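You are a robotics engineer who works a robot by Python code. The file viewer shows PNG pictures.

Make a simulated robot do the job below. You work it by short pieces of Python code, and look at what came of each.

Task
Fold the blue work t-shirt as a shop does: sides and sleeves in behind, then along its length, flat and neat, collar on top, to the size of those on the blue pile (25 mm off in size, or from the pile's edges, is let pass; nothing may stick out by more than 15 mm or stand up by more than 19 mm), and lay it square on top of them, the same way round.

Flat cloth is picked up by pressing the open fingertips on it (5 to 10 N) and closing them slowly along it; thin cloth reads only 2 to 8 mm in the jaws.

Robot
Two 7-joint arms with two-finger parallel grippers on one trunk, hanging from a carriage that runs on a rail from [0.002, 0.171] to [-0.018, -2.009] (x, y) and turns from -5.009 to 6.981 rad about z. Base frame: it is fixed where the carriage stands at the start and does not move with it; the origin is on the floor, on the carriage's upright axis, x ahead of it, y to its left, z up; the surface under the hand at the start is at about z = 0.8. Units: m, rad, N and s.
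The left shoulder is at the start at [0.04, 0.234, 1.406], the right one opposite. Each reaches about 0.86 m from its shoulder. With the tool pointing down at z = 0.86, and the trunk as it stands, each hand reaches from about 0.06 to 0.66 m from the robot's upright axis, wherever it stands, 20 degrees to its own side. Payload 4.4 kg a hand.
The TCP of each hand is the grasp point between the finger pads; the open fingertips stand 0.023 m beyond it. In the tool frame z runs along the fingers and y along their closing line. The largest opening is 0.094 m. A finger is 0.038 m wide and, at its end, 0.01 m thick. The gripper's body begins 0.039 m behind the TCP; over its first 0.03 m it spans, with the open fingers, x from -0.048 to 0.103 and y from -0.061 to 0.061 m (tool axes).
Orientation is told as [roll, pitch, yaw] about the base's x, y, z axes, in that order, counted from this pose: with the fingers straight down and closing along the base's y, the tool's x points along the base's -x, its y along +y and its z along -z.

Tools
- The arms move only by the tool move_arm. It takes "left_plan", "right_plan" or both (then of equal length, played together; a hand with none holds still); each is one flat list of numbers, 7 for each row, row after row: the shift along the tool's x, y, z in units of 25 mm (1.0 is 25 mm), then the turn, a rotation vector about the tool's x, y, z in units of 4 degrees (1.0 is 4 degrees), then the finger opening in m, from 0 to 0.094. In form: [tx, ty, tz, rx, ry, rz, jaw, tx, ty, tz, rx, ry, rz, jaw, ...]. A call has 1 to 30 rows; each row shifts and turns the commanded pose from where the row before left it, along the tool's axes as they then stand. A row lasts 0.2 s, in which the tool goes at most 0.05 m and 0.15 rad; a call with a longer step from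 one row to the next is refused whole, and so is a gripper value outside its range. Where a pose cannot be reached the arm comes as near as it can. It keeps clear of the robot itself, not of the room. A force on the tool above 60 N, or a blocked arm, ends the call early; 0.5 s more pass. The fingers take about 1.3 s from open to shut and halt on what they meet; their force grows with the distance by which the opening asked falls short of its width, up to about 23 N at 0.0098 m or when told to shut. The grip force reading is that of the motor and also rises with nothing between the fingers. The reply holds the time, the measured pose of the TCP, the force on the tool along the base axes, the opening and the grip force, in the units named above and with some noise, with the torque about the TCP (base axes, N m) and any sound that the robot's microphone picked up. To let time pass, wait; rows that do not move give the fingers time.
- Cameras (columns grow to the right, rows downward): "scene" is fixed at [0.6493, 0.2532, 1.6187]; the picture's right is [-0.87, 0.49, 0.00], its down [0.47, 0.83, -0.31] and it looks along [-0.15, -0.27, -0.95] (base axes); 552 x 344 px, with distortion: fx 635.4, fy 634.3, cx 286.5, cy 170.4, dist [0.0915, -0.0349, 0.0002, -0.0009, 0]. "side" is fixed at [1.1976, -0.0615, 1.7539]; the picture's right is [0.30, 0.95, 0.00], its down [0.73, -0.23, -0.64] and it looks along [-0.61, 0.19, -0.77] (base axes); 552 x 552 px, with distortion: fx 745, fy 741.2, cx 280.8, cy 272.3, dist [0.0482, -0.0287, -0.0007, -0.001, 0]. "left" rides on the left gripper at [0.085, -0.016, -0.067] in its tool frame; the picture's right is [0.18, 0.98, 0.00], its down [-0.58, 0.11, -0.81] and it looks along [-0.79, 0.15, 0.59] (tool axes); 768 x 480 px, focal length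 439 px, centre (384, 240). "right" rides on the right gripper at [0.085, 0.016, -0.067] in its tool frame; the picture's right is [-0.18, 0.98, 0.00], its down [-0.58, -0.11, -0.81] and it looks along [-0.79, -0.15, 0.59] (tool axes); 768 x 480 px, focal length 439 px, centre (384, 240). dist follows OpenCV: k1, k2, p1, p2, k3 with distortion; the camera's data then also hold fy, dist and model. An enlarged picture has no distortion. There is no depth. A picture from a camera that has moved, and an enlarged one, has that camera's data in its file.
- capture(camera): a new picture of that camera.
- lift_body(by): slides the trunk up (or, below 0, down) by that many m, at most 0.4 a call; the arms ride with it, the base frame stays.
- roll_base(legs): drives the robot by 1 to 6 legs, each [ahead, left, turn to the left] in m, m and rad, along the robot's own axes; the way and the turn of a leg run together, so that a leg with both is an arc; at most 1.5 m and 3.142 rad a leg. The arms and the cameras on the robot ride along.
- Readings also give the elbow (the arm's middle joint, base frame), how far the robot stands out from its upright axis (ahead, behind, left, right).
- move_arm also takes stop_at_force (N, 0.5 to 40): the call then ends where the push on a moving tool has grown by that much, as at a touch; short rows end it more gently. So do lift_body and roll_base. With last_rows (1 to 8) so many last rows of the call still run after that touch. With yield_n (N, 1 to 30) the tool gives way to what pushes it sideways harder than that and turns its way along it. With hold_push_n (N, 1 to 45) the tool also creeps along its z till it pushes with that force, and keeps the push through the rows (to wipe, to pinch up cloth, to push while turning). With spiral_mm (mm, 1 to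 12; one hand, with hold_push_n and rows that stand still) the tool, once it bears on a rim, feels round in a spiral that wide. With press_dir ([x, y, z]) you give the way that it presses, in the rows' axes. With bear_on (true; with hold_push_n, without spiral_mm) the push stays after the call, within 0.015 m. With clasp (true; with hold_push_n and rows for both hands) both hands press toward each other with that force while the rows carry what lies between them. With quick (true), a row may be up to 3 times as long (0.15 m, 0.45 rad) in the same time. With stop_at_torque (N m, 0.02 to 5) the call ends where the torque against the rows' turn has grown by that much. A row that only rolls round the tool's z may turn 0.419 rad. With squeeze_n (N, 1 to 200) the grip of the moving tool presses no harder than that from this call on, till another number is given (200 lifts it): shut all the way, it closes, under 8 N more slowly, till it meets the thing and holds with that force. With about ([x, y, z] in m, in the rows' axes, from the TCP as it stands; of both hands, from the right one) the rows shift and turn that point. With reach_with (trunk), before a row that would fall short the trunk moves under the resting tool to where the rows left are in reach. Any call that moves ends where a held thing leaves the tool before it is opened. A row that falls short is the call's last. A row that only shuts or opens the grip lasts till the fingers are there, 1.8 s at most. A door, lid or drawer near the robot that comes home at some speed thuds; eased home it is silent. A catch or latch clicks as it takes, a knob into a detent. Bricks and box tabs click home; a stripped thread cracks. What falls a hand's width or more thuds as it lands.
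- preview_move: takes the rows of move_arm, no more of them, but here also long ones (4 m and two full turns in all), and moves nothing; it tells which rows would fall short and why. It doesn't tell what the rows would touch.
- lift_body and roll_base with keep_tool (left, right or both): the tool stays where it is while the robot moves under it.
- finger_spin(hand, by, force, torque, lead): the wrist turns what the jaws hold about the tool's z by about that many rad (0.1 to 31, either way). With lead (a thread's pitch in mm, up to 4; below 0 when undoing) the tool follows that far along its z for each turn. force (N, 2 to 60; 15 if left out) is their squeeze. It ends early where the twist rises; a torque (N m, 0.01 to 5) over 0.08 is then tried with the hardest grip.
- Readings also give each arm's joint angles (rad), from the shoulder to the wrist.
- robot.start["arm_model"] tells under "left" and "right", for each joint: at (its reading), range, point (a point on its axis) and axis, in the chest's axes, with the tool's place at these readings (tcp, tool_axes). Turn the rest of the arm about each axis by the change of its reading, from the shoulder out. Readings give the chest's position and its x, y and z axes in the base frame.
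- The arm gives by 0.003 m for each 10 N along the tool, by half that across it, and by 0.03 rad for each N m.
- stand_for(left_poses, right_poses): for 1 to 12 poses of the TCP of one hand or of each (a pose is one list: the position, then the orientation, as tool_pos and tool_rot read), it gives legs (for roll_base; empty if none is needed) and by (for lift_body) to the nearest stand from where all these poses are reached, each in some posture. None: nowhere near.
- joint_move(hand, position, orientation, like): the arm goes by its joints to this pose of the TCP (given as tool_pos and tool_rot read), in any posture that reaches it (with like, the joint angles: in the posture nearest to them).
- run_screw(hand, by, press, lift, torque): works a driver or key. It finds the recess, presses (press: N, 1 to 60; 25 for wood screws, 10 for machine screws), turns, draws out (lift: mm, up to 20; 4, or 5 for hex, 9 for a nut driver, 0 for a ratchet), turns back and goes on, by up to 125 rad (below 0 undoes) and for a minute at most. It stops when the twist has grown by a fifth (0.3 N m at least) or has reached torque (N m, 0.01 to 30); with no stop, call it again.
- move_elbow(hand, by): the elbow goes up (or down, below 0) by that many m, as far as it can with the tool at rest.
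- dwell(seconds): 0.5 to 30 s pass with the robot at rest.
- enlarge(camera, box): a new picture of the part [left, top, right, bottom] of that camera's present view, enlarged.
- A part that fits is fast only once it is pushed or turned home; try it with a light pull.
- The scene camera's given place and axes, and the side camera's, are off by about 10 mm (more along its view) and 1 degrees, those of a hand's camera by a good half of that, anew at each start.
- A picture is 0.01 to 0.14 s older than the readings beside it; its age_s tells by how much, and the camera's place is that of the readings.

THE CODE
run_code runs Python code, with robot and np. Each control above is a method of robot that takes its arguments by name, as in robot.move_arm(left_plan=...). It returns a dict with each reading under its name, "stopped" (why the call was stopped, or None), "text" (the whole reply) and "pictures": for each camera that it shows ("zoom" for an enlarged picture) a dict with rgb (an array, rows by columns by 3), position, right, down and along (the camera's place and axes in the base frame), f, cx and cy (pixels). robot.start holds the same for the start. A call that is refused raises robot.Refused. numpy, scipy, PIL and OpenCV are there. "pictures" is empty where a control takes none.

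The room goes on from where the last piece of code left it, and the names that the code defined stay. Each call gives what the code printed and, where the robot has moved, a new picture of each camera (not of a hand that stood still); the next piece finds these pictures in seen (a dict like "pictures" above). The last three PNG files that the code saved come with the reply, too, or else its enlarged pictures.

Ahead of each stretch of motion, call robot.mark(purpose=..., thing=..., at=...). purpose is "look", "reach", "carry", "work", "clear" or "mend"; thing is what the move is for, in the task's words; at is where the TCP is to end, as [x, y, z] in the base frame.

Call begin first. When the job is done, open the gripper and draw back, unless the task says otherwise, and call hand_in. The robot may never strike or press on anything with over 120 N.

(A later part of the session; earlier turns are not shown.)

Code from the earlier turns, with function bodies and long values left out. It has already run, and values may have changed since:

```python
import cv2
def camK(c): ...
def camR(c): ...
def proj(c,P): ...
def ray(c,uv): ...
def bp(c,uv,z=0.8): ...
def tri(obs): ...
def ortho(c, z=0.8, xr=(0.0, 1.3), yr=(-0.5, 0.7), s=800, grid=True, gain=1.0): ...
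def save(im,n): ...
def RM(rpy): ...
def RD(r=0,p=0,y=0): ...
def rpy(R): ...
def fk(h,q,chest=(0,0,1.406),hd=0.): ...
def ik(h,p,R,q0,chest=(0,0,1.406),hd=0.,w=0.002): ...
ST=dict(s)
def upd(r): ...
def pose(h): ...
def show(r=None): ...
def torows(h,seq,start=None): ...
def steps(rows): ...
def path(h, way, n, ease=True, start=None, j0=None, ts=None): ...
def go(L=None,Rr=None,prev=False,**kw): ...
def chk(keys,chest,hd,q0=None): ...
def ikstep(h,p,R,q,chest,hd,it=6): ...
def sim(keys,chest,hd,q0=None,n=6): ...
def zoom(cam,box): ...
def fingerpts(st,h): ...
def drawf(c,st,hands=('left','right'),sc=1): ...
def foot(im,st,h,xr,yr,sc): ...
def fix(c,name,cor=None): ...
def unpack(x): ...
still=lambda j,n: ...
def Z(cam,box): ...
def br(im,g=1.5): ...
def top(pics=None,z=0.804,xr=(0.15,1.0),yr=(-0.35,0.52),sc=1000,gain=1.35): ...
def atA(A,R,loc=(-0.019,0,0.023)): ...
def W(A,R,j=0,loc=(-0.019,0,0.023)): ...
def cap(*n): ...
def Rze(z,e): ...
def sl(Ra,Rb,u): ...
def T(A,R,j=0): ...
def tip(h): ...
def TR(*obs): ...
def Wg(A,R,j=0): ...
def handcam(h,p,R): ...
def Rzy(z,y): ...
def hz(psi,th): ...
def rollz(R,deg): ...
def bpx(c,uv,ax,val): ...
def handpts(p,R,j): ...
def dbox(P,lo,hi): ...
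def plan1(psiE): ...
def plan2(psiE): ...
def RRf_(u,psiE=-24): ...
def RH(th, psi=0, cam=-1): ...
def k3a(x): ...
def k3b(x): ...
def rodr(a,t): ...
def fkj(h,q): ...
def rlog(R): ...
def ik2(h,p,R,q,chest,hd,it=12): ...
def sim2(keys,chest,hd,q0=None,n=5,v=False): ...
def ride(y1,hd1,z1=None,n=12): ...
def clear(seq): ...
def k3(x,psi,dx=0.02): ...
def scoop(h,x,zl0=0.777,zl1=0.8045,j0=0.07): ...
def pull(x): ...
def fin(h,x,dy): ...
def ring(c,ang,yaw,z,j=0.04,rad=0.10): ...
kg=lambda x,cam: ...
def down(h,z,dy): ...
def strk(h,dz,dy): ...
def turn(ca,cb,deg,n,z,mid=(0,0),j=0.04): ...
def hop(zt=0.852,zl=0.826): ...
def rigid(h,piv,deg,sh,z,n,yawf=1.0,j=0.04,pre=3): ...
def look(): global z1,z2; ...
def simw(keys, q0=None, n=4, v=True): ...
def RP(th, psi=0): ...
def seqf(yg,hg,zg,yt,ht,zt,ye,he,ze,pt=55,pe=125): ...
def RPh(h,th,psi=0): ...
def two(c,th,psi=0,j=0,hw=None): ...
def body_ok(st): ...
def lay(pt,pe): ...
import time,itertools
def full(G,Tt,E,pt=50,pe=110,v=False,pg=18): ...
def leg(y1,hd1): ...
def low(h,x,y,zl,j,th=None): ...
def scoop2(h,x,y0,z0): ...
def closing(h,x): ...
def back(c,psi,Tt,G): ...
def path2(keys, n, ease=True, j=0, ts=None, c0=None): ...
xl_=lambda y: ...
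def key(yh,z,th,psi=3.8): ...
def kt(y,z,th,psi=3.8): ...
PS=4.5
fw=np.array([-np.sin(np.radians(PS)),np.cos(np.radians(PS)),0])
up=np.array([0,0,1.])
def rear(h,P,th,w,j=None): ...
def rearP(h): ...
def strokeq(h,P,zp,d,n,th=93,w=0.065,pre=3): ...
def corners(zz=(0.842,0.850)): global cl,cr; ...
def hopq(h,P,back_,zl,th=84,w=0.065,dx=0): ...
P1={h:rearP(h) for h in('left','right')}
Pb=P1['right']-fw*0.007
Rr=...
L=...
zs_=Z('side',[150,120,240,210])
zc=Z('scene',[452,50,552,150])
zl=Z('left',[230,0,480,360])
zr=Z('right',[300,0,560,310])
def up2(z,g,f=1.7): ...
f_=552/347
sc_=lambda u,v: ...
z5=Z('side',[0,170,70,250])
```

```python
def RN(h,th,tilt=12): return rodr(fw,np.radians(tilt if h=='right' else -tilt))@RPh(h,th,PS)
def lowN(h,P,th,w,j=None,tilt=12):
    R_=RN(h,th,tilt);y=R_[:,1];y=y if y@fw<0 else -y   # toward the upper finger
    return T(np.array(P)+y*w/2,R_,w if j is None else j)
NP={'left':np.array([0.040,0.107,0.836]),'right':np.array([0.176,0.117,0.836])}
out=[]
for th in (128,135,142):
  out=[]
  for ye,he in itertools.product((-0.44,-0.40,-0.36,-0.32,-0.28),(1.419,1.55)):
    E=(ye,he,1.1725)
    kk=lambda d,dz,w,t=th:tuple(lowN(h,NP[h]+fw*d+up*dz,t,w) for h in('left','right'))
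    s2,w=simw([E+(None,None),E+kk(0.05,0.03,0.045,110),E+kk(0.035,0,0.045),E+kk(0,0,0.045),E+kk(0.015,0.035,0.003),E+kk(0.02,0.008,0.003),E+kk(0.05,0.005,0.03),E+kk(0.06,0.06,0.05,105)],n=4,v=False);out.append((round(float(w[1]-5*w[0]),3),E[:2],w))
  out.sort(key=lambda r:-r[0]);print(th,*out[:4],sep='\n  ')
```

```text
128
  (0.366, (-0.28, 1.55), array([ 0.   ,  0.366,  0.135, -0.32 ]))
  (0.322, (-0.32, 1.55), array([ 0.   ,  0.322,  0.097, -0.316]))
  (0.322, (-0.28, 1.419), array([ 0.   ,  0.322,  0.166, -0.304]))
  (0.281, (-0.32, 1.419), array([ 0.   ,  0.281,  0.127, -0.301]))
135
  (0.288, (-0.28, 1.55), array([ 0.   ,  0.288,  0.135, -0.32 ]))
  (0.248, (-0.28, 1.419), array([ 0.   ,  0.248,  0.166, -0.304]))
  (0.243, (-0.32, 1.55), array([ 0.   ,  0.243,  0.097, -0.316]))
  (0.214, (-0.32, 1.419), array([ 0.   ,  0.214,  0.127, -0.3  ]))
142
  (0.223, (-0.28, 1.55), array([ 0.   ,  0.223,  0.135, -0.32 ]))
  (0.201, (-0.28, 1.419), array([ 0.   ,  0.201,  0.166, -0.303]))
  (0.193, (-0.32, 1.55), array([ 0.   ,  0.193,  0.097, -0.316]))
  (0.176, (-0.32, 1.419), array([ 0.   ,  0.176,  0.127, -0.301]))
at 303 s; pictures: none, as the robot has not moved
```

```python
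E=(-0.355,1.419,1.1725);th=135
kk=lambda d,dz,w,t=135:tuple(lowN(h,NP[h]+fw*d+up*dz,t,w) for h in('left','right'))
s2,w=simw([E+(None,None),E+kk(0.08,0.025,0.05,115),E+kk(0.035,0,0.045),E+kk(0,0,0.045),E+kk(0.015,0.035,0.003),E+kk(0.05,0.005,0.03)],n=4);print(w)
ride(E[0],E[1])
robot.mark(purpose='reach',thing='blue work t-shirt',at=[0.178,0.12,0.865])
r=upd(robot.roll_base(legs=[leg(E[0],E[1])]));show(r)
z5=Z('side',[0,60,250,260]);save(cv2.resize(br(z5['rgb'],1.6),None,fx=2,fy=2,interpolation=cv2.INTER_CUBIC),'c.png')
```

```text
l [-0.36  1.42  1.17] [0.005 0.224 0.92 ] [ 0. -0. -1.] err 0.000 mar 9.00 q [ 1.73  0.31 -2.09  1.46  1.79 -1.13 -0.28] elb [-0.26  0.09  1.21]
r [-0.36  1.42  1.17] [0.209 0.244 0.92 ] [ 0.    0.01 -1.  ] err 0.000 mar 9.00 q [ 1.44  0.4  -1.61  1.28 -1.67  1.44  2.22] elb [ 0.4  -0.02  1.12]
l [-0.36  1.42  1.17] [0.028 0.173 0.892] [ 0.22 -0.41 -0.89] err 0.000 mar 0.52 q [ 1.53  0.36 -1.92  1.38  2.12 -1.21 -0.55] elb [-0.28  0.09  1.15]
r [-0.36  1.42  1.17] [0.177 0.184 0.892] [-0.15 -0.44 -0.89] err 0.000 mar 0.34 q [ 1.35  0.33 -1.58  1.15 -1.32  1.67  2.11] elb [ 0.38 -0.01  1.09]
l [-0.36  1.42  1.17] [0.031 0.142 0.867] [ 0.2  -0.69 -0.69] err 0.000 mar 0.53 q [ 1.4   0.3  -1.87  1.21  2.33 -1.44 -0.7 ] elb [-0.26  0.09  1.1 ]
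r [-0.36  1.42  1.17] [0.18  0.153 0.867] [-0.09 -0.72 -0.69] err 0.000 mar 0.19 q [ 1.4   0.22 -1.88  0.96 -0.99  1.82  1.97] elb [0.34 0.   1.1 ]
l [-0.36  1.42  1.17] [0.033 0.107 0.867] [ 0.2  -0.69 -0.69] err 0.000 mar 0.53 q [ 1.41  0.34 -1.88  1.37  2.31 -1.35 -0.62] elb [-0.27  0.09  1.1 ]
r [-0.36  1.42  1.17] [0.183 0.118 0.867] [-0.09 -0.72 -0.69] err 0.000 mar 0.23 q [ 1.46  0.3  -1.98  1.18 -0.92  1.7   2.04] elb [ 0.37 -0.01  1.12]
l [-0.36  1.42  1.17] [0.034 0.137 0.888] [ 0.2  -0.69 -0.69] err 0.000 mar 0.52 q [ 1.43  0.31 -1.86  1.26  2.34 -1.44 -0.66] elb [-0.26  0.09  1.11]
r [-0.36  1.42  1.17] [0.177 0.147 0.888] [-0.09 -0.72 -0.69] err 0.000 mar 0.26 q [ 1.51  0.22 -2.04  1.04 -0.84  1.75  1.96] elb [0.34 0.01 1.13]
l [-0.36  1.42  1.17] [0.03  0.162 0.867] [ 0.2  -0.69 -0.69] err 0.000 mar 0.51 q [ 1.4   0.27 -1.86  1.1   2.34 -1.5  -0.75] elb [-0.24  0.09  1.1 ]
r [-0.36  1.42  1.17] [0.177 0.173 0.867] [-0.09 -0.72 -0.69] err 0.000 mar 0.23 q [ 1.47  0.1  -2.14  0.8  -0.78  1.78  1.83] elb [0.3  0.01 1.12]
[ 0.     0.191  0.093 -0.277]
left table: finger 0.096 body 0.158 | pile 0.055 | wall 0.186 | board 0.345 rows [ 0  0  0 11  0] elbow: table 0.338 pile 0.356 wall 0.304 end [0.009 0.224 0.92 ]
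right table: finger 0.096 body 0.158 | pile 0.054 | wall 0.168 | board 0.363 rows [ 0  0  0 11  0] elbow: table 0.248 pile 0.233 wall 0.414 end [0.213 0.244 0.92 ]
t 304.8 stopped None base [-0.002, -0.3577, 1.416] chest [-0.0027, -0.3569, 1.1725]
  left [0.0074, 0.2225, 0.9197] [-0.1, -0.1, 4.3] F [0.0, 1.5, 2.0] w 0.065 g 0.2 elb [-0.261, 0.09, 1.214] q [1.728, 0.314, -2.087, 1.464, 1.791, -1.129, -0.279]
  right [0.2126, 0.2416, 0.9198] [-0.8, 0.2, -175.3] F [2.2, 0.2, -2.0] w 0.0645 g 0.0 elb [0.404, -0.023, 1.124] q [1.44, 0.398, -1.613, 1.276, -1.67, 1.438, 2.222]
at 305 s; pictures: scene, right, left, side, c.png
```

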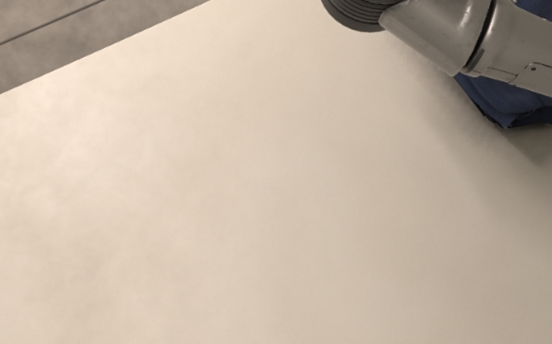

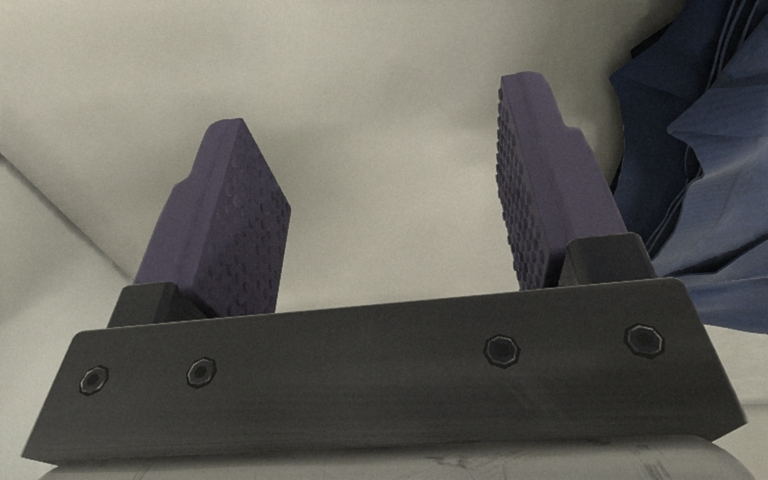

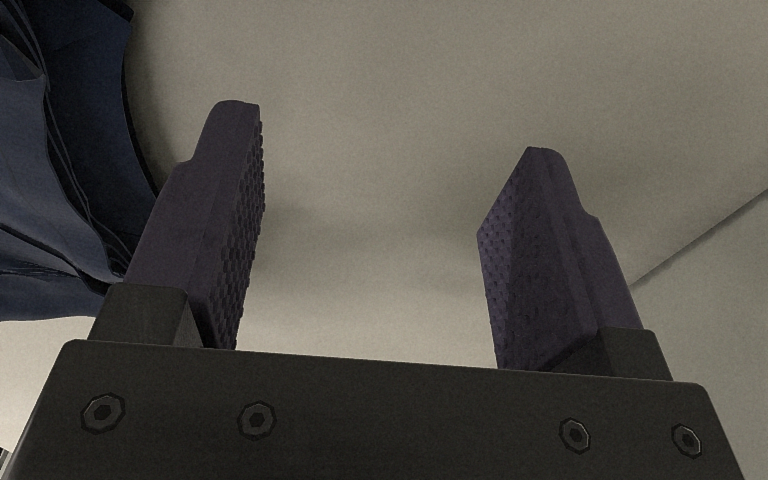

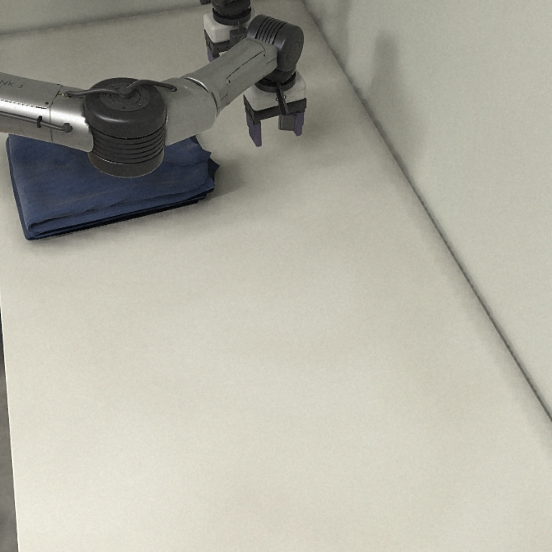

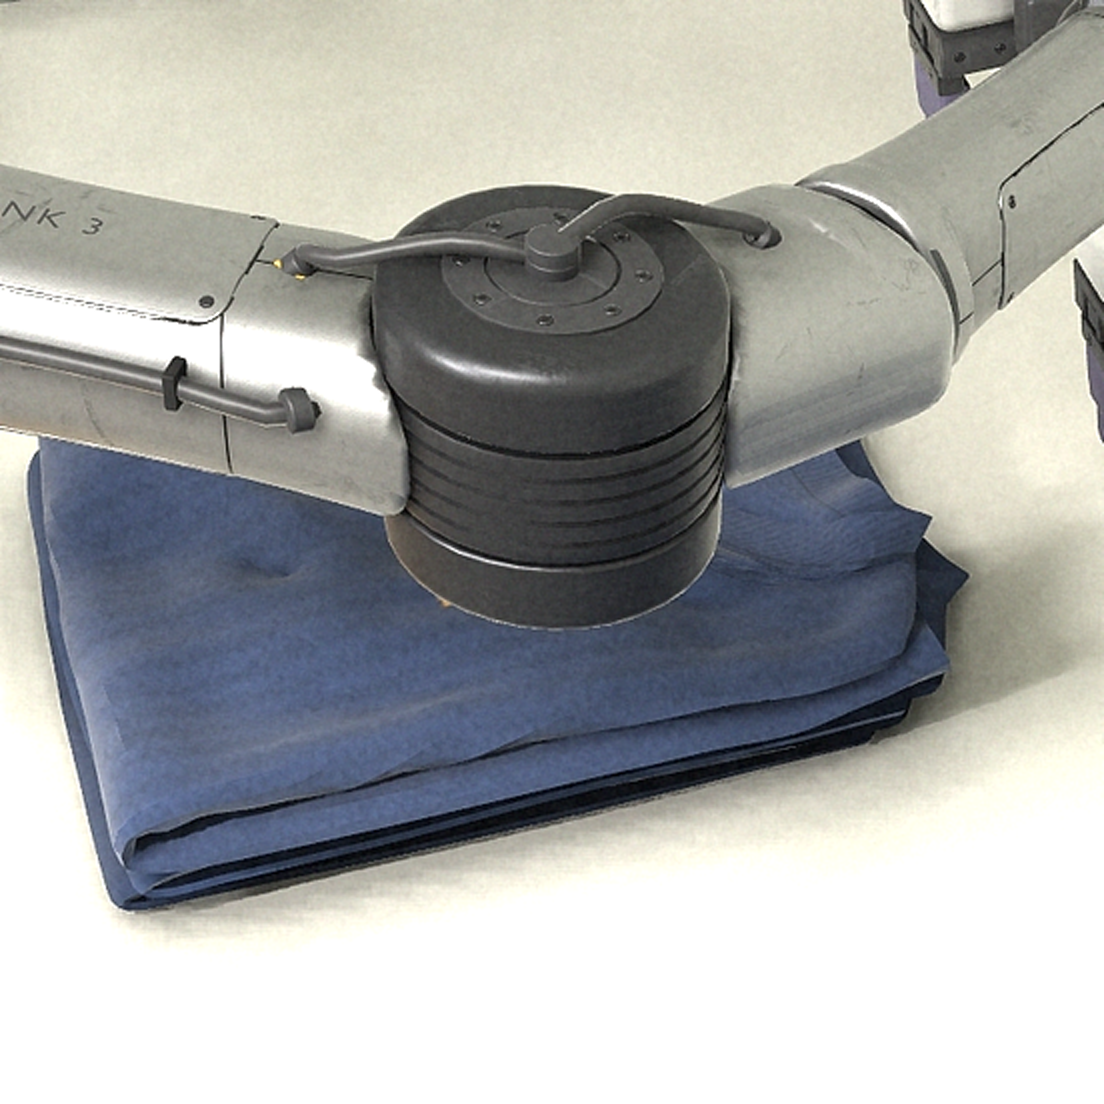

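```python
L,Rr=[path(h,[lowN(h,NP[h]+fw*0.085+up*0.028,116,0.052,tilt=8),lowN(h,NP[h]+fw*0.032+up*0.001,135,0.045)],13,j0=0.065) for h in('left','right')]
print(clear(L),clear(Rr),sep='\n')
p=go(L,Rr,prev=True)
if 'every row' in p['text']:
    robot.mark(purpose='reach',thing='blue work t-shirt',at=[0.183,0.118,0.867])
    r=go(L,Rr)
    zl=Z('left',[150,20,560,340]);zr=Z('right',[220,20,620,320])
    save(br(zl['rgb'],2.6),'a.png');save(br(zr['rgb'],2.4),'b.png')
```

```text
table: finger 0.026 body 0.053 | pile -0.003 | wall 0.154 | board 0.382 rows [12 12 12  9 12]
table: finger 0.026 body 0.053 | pile 0.007 | wall 0.141 | board 0.395 rows [12 12 12  9 12]
{'left_plan': (np.float64(0.0098), np.float64(0.078), 13), 'right_plan': (np.float64(0.0107), np.float64(0.08), 13)}
every row is in reach
{'left_plan': (np.float64(0.0098), np.float64(0.078), 13), 'right_plan': (np.float64(0.0107), np.float64(0.08), 13)}
t 307.9 stopped None base [-0.002, -0.3573, 1.416] chest [-0.0031, -0.3573, 1.1727]
  left [0.0299, 0.1382, 0.8681] [-45.0, -12.1, 4.7] F [-0.5, 2.9, -0.6] w 0.045 g 0.1 elb [-0.259, 0.086, 1.1] q [1.396, 0.312, -1.855, 1.227, 2.321, -1.44, -0.686]
  right [0.1796, 0.1494, 0.8681] [45.2, -12.1, -175.5] F [0.5, -0.7, -2.2] w 0.0465 g 0.1 elb [0.345, -0.008, 1.075] q [1.314, 0.232, -1.689, 0.958, -1.143, 1.902, 2.019]
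at 308 s; pictures: scene, right, left, side, a.png, b.png
```

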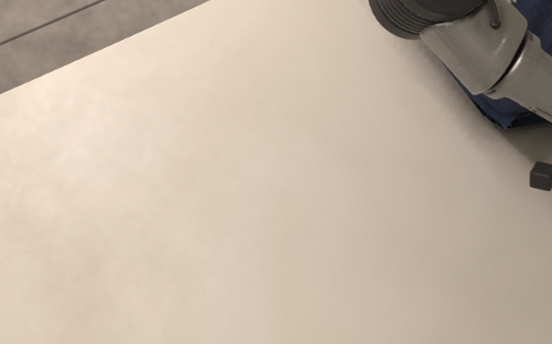

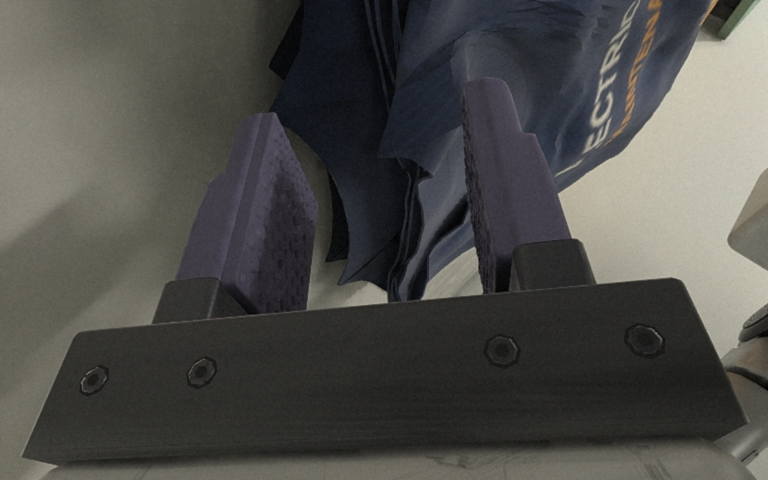

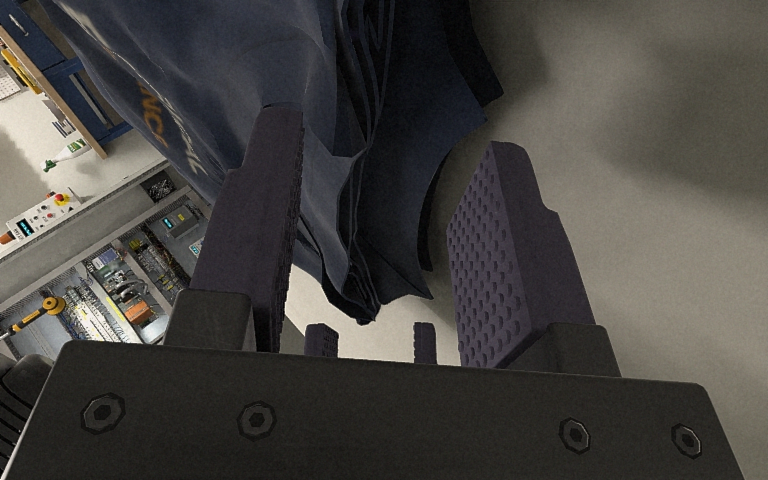

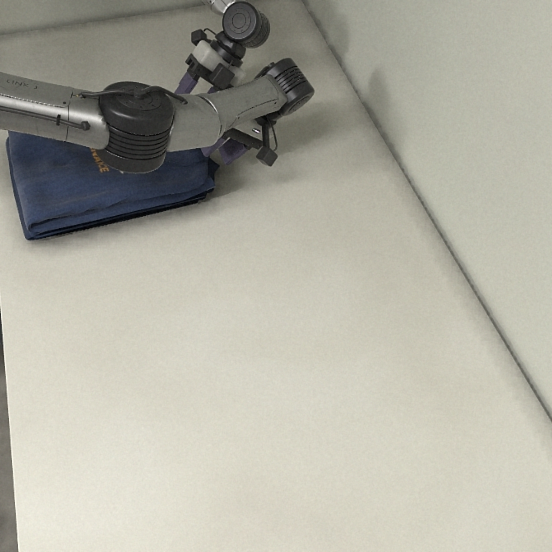

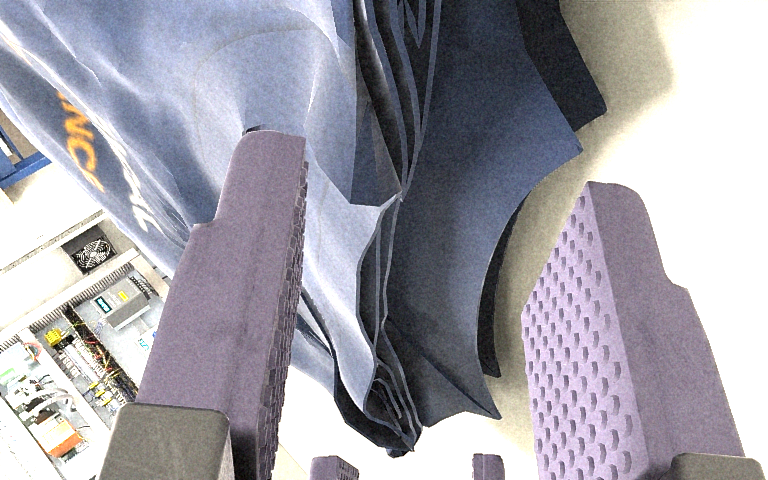

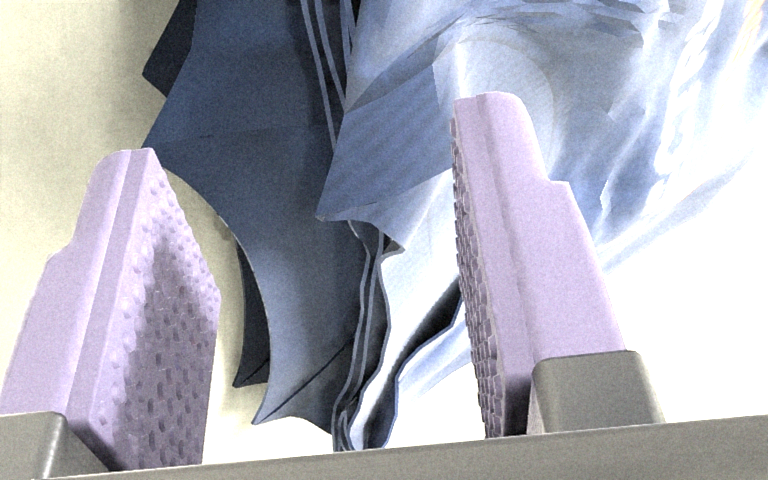

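```python
print('neck +x',TR((zr,(317,216)),(zl,(414,450))))
for z in (0.84,0.845,0.85,0.855,0.86): print('neck -x',z,bp(zl,(401,193),z).round(4),'earlier',np.round([0.0474-0.88*(z-0.84),0.1156-0.32*(z-0.84)],4))
print('pile necks',TR((zr,(143,148)),(zl,(500,418))),TR((zr,(253,423)),(zl,(583,149))))
# hem edge lines under the neck points, on the plane of known y
for nm,zz,pts,yy in(('L hem',zl,[(433,0),(428,90),(415,160),(402,205),(392,260),(386,320)],0.105),('R hem',zr,[(302,0),(315,75),(332,140),(350,225),(365,255),(362,320)],0.114)):
    print(nm,[bpx(zz,p_,1,yy)[0].round(3).tolist() for p_ in pts]);print('   z=.83',[bp(zz,p_,0.83)[0].round(3).tolist() for p_ in pts])
print(zl['position'],zr['position'])
```

```text
neck +x ([0.1732, 0.1298, 0.849], [[-0.7, 0.0], [-0.4, -0.0]])
neck -x 0.84 [[0.0513 0.1025 0.84  ]] earlier [0.0474 0.1156]
neck -x 0.845 [[0.0421 0.107  0.845 ]] earlier [0.043 0.114]
neck -x 0.85 [[0.0329 0.1116 0.85  ]] earlier [0.0386 0.1124]
neck -x 0.855 [[0.0238 0.1162 0.855 ]] earlier [0.0342 0.1108]
neck -x 0.86 [[0.0146 0.1208 0.86  ]] earlier [0.0298 0.1092]
pile necks ([0.1757, 0.1428, 0.815], [[-1.1, 0.3], [-0.6, -0.2]]) ([0.0313, 0.1278, 0.8163], [[0.7, -0.3], [1.4, 0.4]])
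L hem [[0.001, 0.105, 0.84], [0.02, 0.105, 0.838], [0.038, 0.105, 0.84], [0.051, 0.105, 0.842], [0.073, 0.105, 0.844], [0.107, 0.105, 0.844]]
   z=.83 [[0.011, 0.096, 0.83], [0.031, 0.098, 0.83], [0.054, 0.097, 0.83], [0.074, 0.094, 0.83], [0.104, 0.092, 0.83], [0.146, 0.092, 0.83]]
R hem [[0.2, 0.114, 0.83], [0.187, 0.114, 0.833], [0.174, 0.114, 0.838], [0.154, 0.114, 0.844], [0.148, 0.114, 0.849], [0.123, 0.114, 0.851]]
   z=.83 [[0.2, 0.114, 0.83], [0.183, 0.111, 0.83], [0.163, 0.105, 0.83], [0.128, 0.097, 0.83], [0.109, 0.089, 0.83], [0.071, 0.086, 0.83]]
[-0.06731255  0.16162876  0.90464371] [0.27197002 0.19380714 0.90990783]
at 308 s; pictures: none, as the robot has not moved
```

```python
def nip(h,x,y1,z1,y2,z2):
    q=path(h,[lowN(h,(x-0.001,y1+0.012,z1),135,0.04),lowN(h,(x,y1,z1),135,0.036)],6,j0=0.045)
    for j,w,u in zip([0.026,0.016,0.006,0,0,0,0],[0.033,0.024,0.014,0.006,0.003,0.003,0.003],[0.3,0.6,0.85,1,1,1,1]):
        q.append(lowN(h,(x,y1+(y2-y1)*u**2,z1+(z2-z1)*min(1,u*1.3)),135,w,j))
    return q
L=nip('left',0.037,0.1085,0.837,0.1045,0.8425);Rr=nip('right',0.175,0.117,0.8335,0.114,0.8415)
p=go(L,Rr,prev=True)
if 'every row' in p['text']:
    robot.mark(purpose='reach',thing='blue work t-shirt',at=[float(v) for v in Rr[-1][0]])
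    r=go(L,Rr)
    zl=Z('left',[230,0,560,260]);zr=Z('right',[210,0,540,260])
    save(br(zl['rgb'],2.6),'a.png');save(br(zr['rgb'],2.2),'b.png')
```

```text
{'left_plan': (np.float64(0.0055), np.float64(0.001), 13), 'right_plan': (np.float64(0.0059), np.float64(0.001), 13)}
every row is in reach
{'left_plan': (np.float64(0.0055), np.float64(0.001), 13), 'right_plan': (np.float64(0.0059), np.float64(0.001), 13)}
t 310.6 stopped None base [-0.002, -0.3573, 1.416] chest [-0.0029, -0.3575, 1.1725]
  left [0.0327, 0.1187, 0.859] [-45.1, -11.8, 4.2] F [0.7, 0.6, -0.1] w 0.0039 g 20.0 elb [-0.263, 0.085, 1.097] q [1.389, 0.323, -1.874, 1.292, 2.313, -1.393, -0.66]
  right [0.1774, 0.1284, 0.8585] [45.0, -12.0, -175.4] F [1.3, -1.0, -0.6] w 0.0029 g 20.3 elb [0.362, -0.014, 1.076] q [1.319, 0.279, -1.735, 1.079, -1.11, 1.831, 2.07]
at 312 s; pictures: scene, right, left, side, a.png, b.png
```

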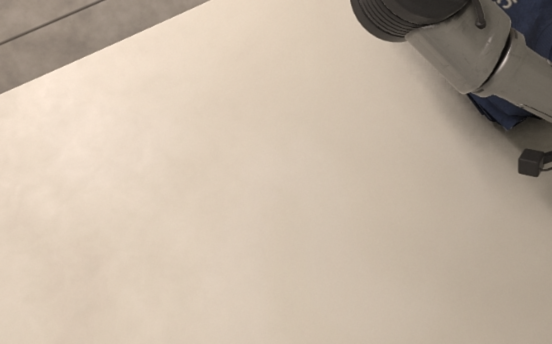

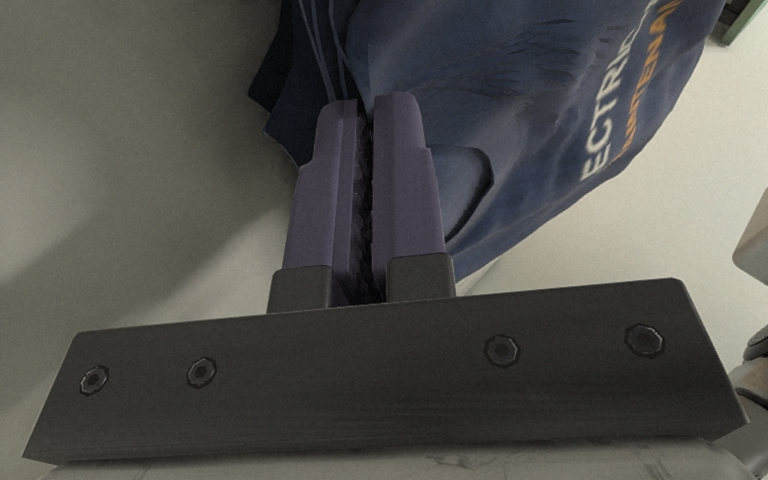

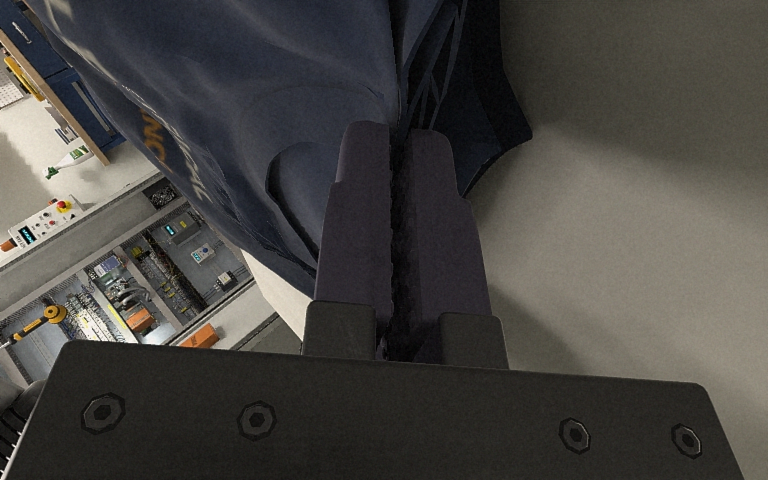

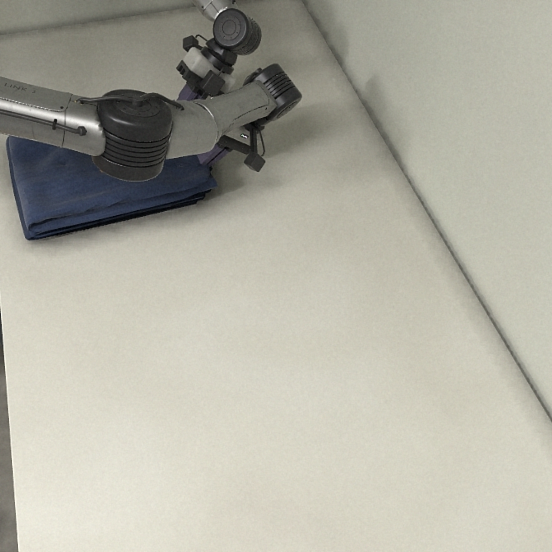

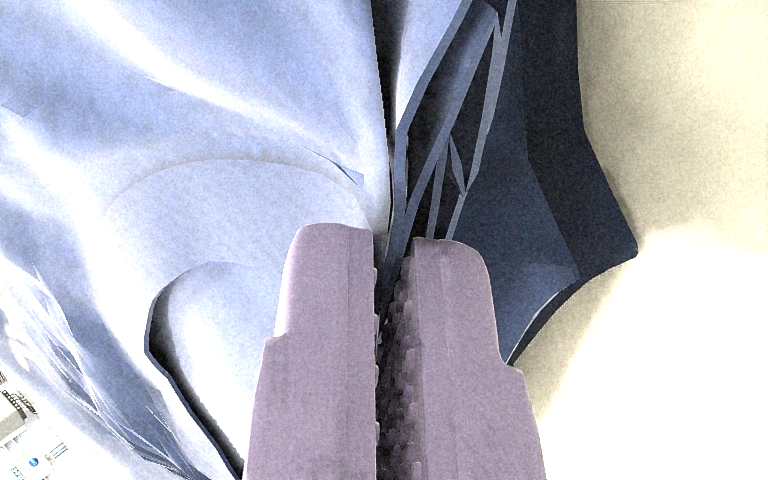

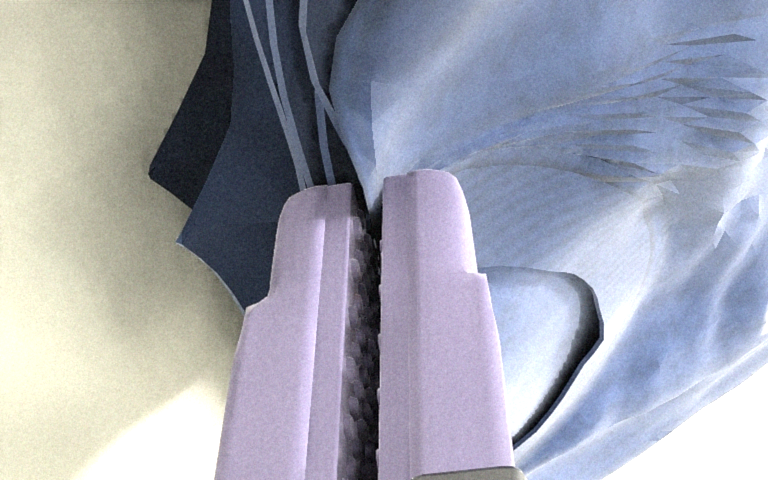

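```python
zs=[Z('left',[350,60,470,210])['rgb'].astype(float) for i in range(3)]
im=np.mean(zs,0);save(np.clip(255*(im/110)**0.7,0,255).astype(np.uint8),'a.png')
```

```text
at 313 s; pictures: a.png
```

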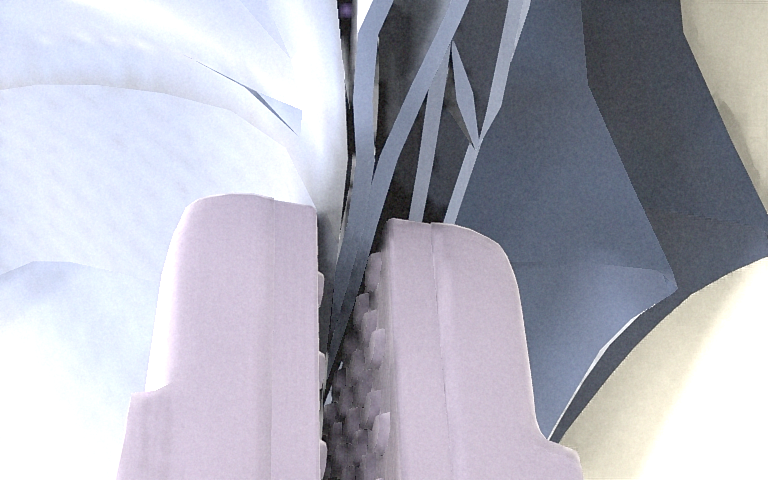

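```python
G0={h:pose(h) for h in('left','right')}
def pull(h,d,dz): return (G0[h][0]+fw*d+up*dz,G0[h][1],0)
L,Rr=[path(h,[pull(h,0.002,0.012),pull(h,0.006,0.022)],7,j0=0) for h in('left','right')]
robot.mark(purpose='work',thing='blue work t-shirt',at=[float(v) for v in pull('right',0.018,0.004)[0]])
r=go(L,Rr)
zl=Z('left',[230,0,600,290]);zr=Z('right',[170,0,540,290])
save(br(zl['rgb'],2.6),'a.png');save(br(zr['rgb'],2.2),'b.png')
```

```text
{'left_plan': (np.float64(0.004), np.float64(0.0), 7), 'right_plan': (np.float64(0.004), np.float64(0.0), 7)}
t 315.0 stopped None base [-0.002, -0.3573, 1.416] chest [-0.003, -0.3576, 1.1725]
  left [0.0321, 0.1245, 0.8811] [-45.0, -11.9, 4.2] F [-0.3, 0.5, -0.8] w 0.0039 g 19.8 elb [-0.266, 0.087, 1.108] q [1.417, 0.333, -1.852, 1.306, 2.321, -1.421, -0.639]
  right [0.1766, 0.1345, 0.8806] [44.9, -12.0, -175.4] F [-0.7, -1.9, -3.0] w 0.0026 g 19.9 elb [0.363, -0.011, 1.087] q [1.351, 0.279, -1.723, 1.086, -1.091, 1.859, 2.086]
at 316 s; pictures: scene, right, left, side, a.png, b.png
```

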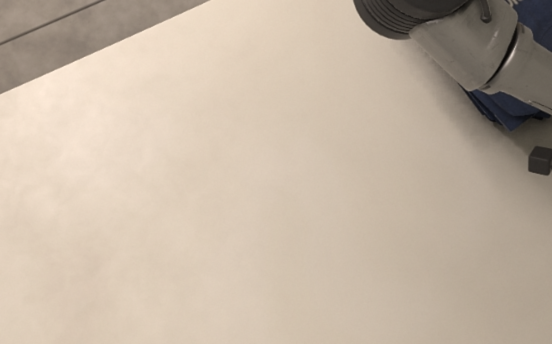

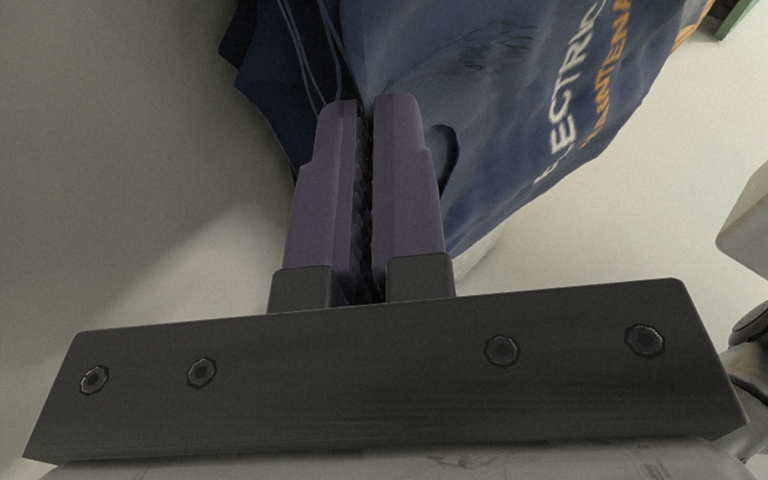

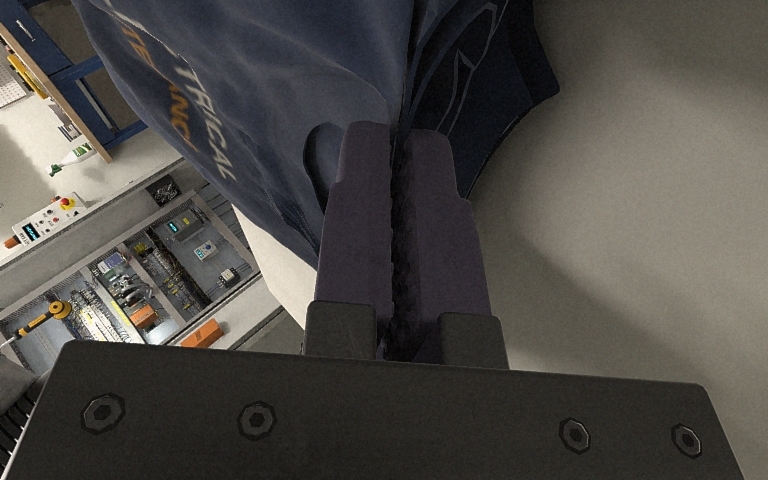

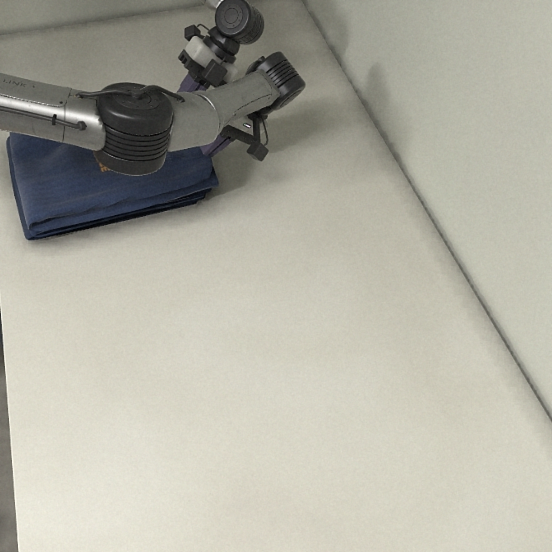

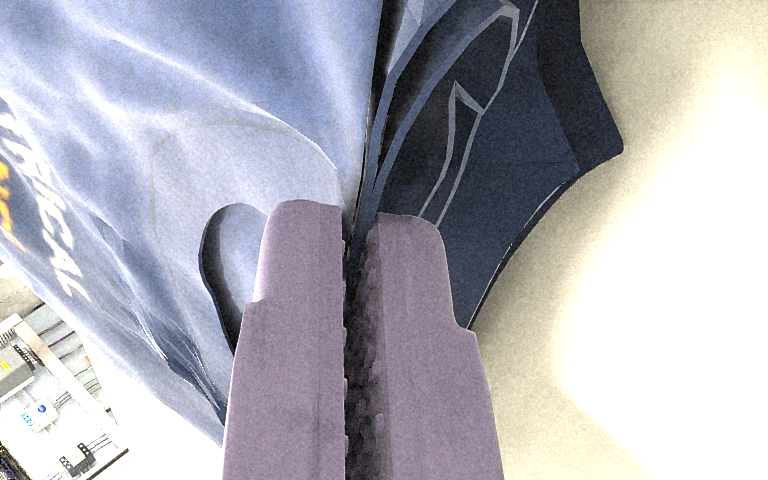

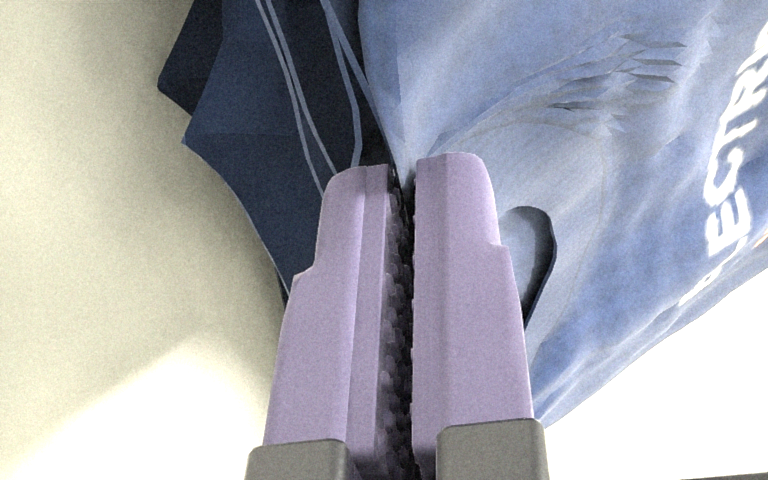

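```python
GP={'left':np.array([0.037,0.1045,0.8425]),'right':np.array([0.175,0.114,0.8415])}
def seq_(h):
    q=path(h,[pull(h,0.002,0.008),pull(h,0.0,0.0)],5,j0=0)
    for j,w,d,dz in ((0.012,0.005,0,0),(0.02,0.014,0.001,0),(0.024,0.022,0.004,-0.001),(0.024,0.024,0.008,-0.002),(0.024,0.024,0.011,-0.003),(0.024,0.024,0.011,-0.003)):
        q.append(lowN(h,GP[h]+fw*d+up*dz,135,w,j))
    return q
robot.mark(purpose='mend',thing='blue work t-shirt',at=[float(v) for v in seq_('right')[-1][0]])
r=go(seq_('left'),seq_('right'))
def jaws(gl=2.6,gr=2.2):
    global zl,zr
    zl=Z('left',[240,0,560,330]);zr=Z('right',[210,0,530,300])
    save(br(zl['rgb'],gl),'a.png');save(br(zr['rgb'],gr),'b.png')
jaws()
```

```text
{'left_plan': (np.float64(0.0057), np.float64(0.007), 11), 'right_plan': (np.float64(0.0057), np.float64(0.002), 11)}
t 319.2 stopped None base [-0.002, -0.3573, 1.416] chest [-0.003, -0.3574, 1.1725]
  left [0.0308, 0.1229, 0.8638] [-45.1, -11.9, 4.7] F [-0.1, 1.0, -0.9] w 0.0237 g 0.1 elb [-0.265, 0.085, 1.099] q [1.393, 0.33, -1.866, 1.29, 2.313, -1.4, -0.654]
  right [0.1787, 0.1335, 0.8627] [44.9, -12.0, -175.4] F [0.5, -1.6, -1.7] w 0.0237 g 0.0 elb [0.36, -0.012, 1.078] q [1.325, 0.272, -1.733, 1.058, -1.11, 1.845, 2.058]
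at 319 s; pictures: scene, right, left, side, a.png, b.png
```

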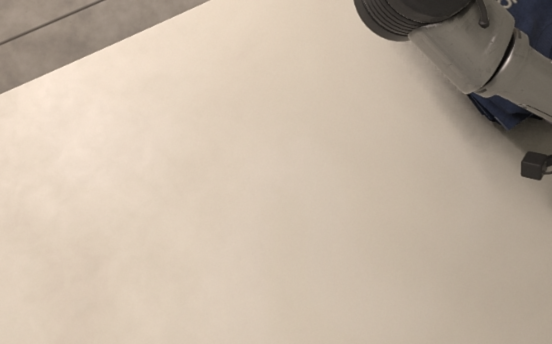

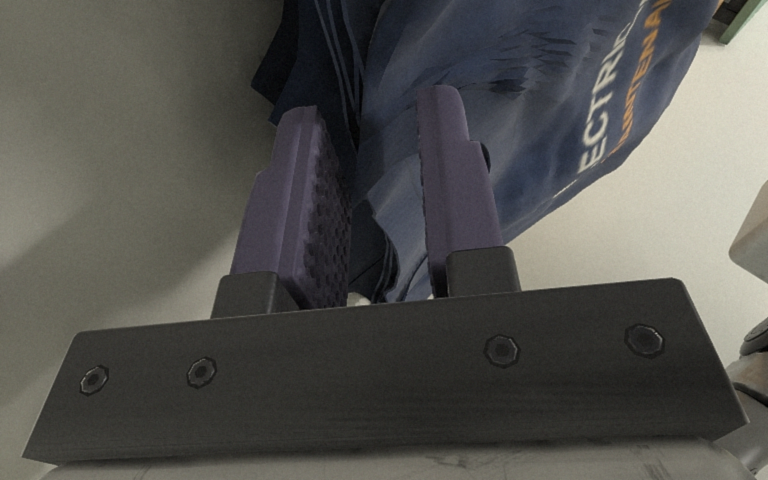

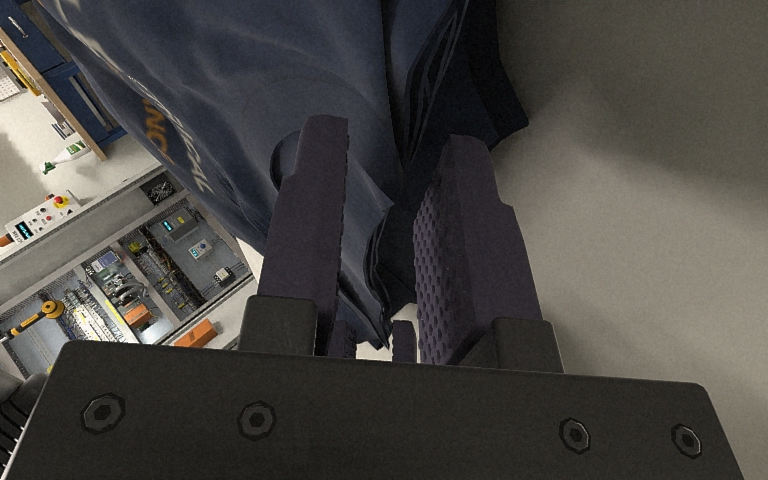

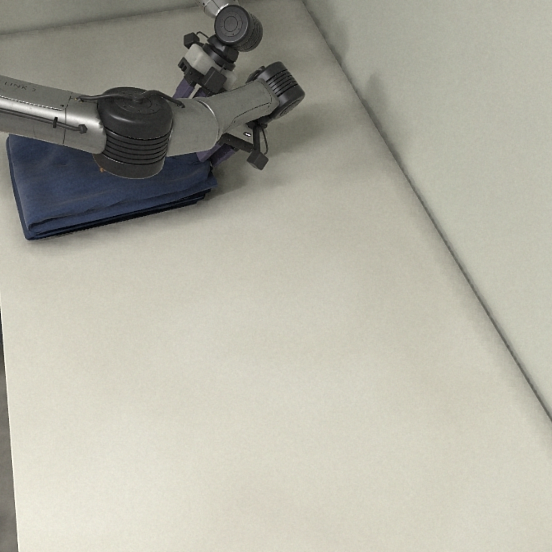

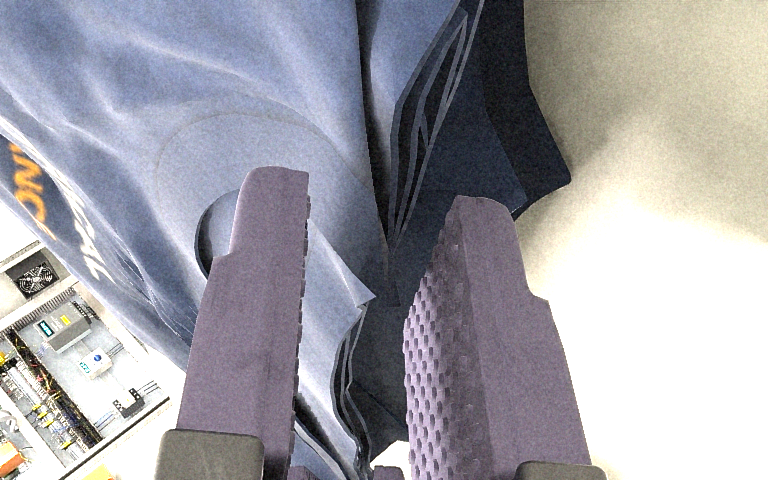

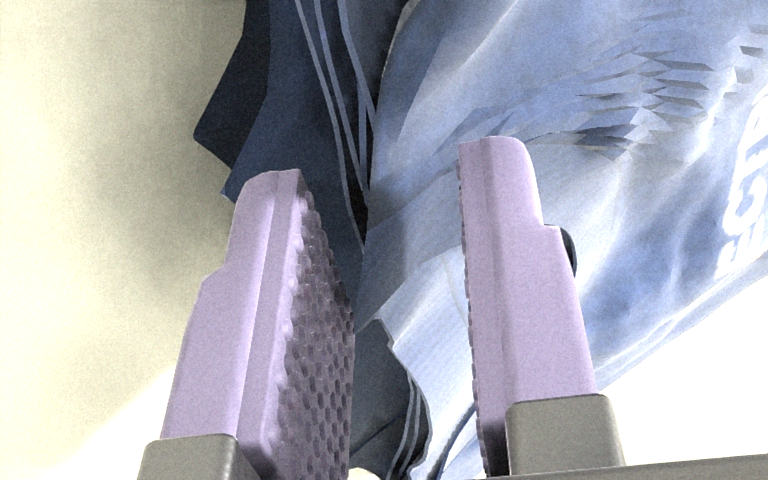

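```python
zl2=Z('left',[340,150,440,360]);zr2=Z('right',[320,120,420,310])
def gm(z,s): return np.clip(255*(z['rgb']/s)**0.75,0,255).astype(np.uint8)
imL=gm(zl,130.);imR=gm(zr,150.)
def draw(im,z,xs,y0,zz,col):
    P=np.array([[x,y0+0.0787*(x-xs[1]),zz] for x in np.linspace(xs[0],xs[2],8)]);uv=proj(z,P)
    cv2.polylines(im,[uv.astype(np.int32)],False,col,1)
for y0,col in((0.1045,(255,0,0)),(0.1095,(0,255,0))): draw(imL,zl,(0.018,0.037,0.056),y0,0.840,col)
for y0,col in((0.114,(255,0,0)),(0.119,(0,255,0))): draw(imR,zr,(0.156,0.175,0.194),y0,0.840,col)
save(imL,'a.png');save(imR,'b.png')
for z in (0.838,0.842,0.846,0.85): print('left tip',bp(zl,(375,297),z).round(4),'right tip',bp(zr,(354,333),z).round(4))
```

```text
left tip [[0.0635 0.1045 0.838 ]] right tip [[0.1466 0.1212 0.838 ]]
left tip [[0.0552 0.1072 0.842 ]] right tip [[0.154  0.1246 0.842 ]]
left tip [[0.0469 0.1099 0.846 ]] right tip [[0.1615 0.128  0.846 ]]
left tip [[0.0387 0.1125 0.85  ]] right tip [[0.1689 0.1314 0.85  ]]
at 319 s; pictures: a.png, b.png
```

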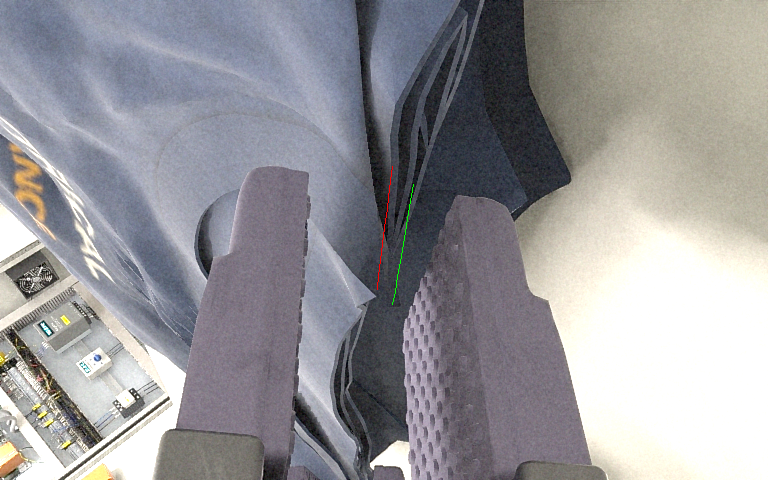

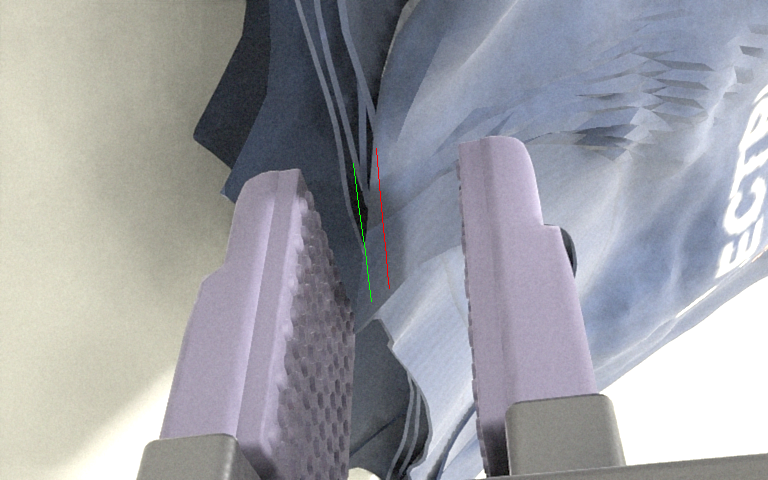

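```python
h='right';A=np.array([0.174,0.125,0.8385]);B=np.array([0.173,0.119,0.8432])
q=[lowN(h,A+(B-A)*u,135,w,j) for j,w,u in zip([0.02,0.012,0.004,0,0,0],[0.023,0.018,0.011,0.005,0.003,0.003],[0.35,0.7,0.95,1,1,1])]
Rr=q+path(h,[lowN(h,B+fw*0.003+up*0.010,135,0.003,0),lowN(h,B+fw*0.012+up*0.016,135,0.003,0)],7,start=q[-1][:2],j0=0)
robot.mark(purpose='work',thing='blue work t-shirt',at=[float(v) for v in Rr[-1][0]])
r=go(None,Rr);jaws()
for z in (0.842,0.846,0.85): print(z)
```

```text
{'right_plan': (np.float64(0.0035), np.float64(0.002), 13)}
t 322.4 stopped None base [-0.002, -0.3573, 1.416] chest [-0.003, -0.3574, 1.1725]
  left [0.0308, 0.1229, 0.8639] [-45.0, -11.8, 4.7] F [-0.1, 1.0, -0.8] w 0.0237 g 0.0 elb [-0.265, 0.085, 1.099] q [1.395, 0.328, -1.866, 1.29, 2.313, -1.4, -0.654]
  right [0.1744, 0.146, 0.8766] [44.9, -12.0, -175.9] F [-0.1, -1.9, -1.5] w 0.0026 g 23.3 elb [0.3501, -0.007, 1.085] q [1.344, 0.243, -1.723, 1.004, -1.096, 1.873, 2.053]
0.842
0.846
0.85
at 323 s; pictures: scene, right, side, a.png, b.png
```

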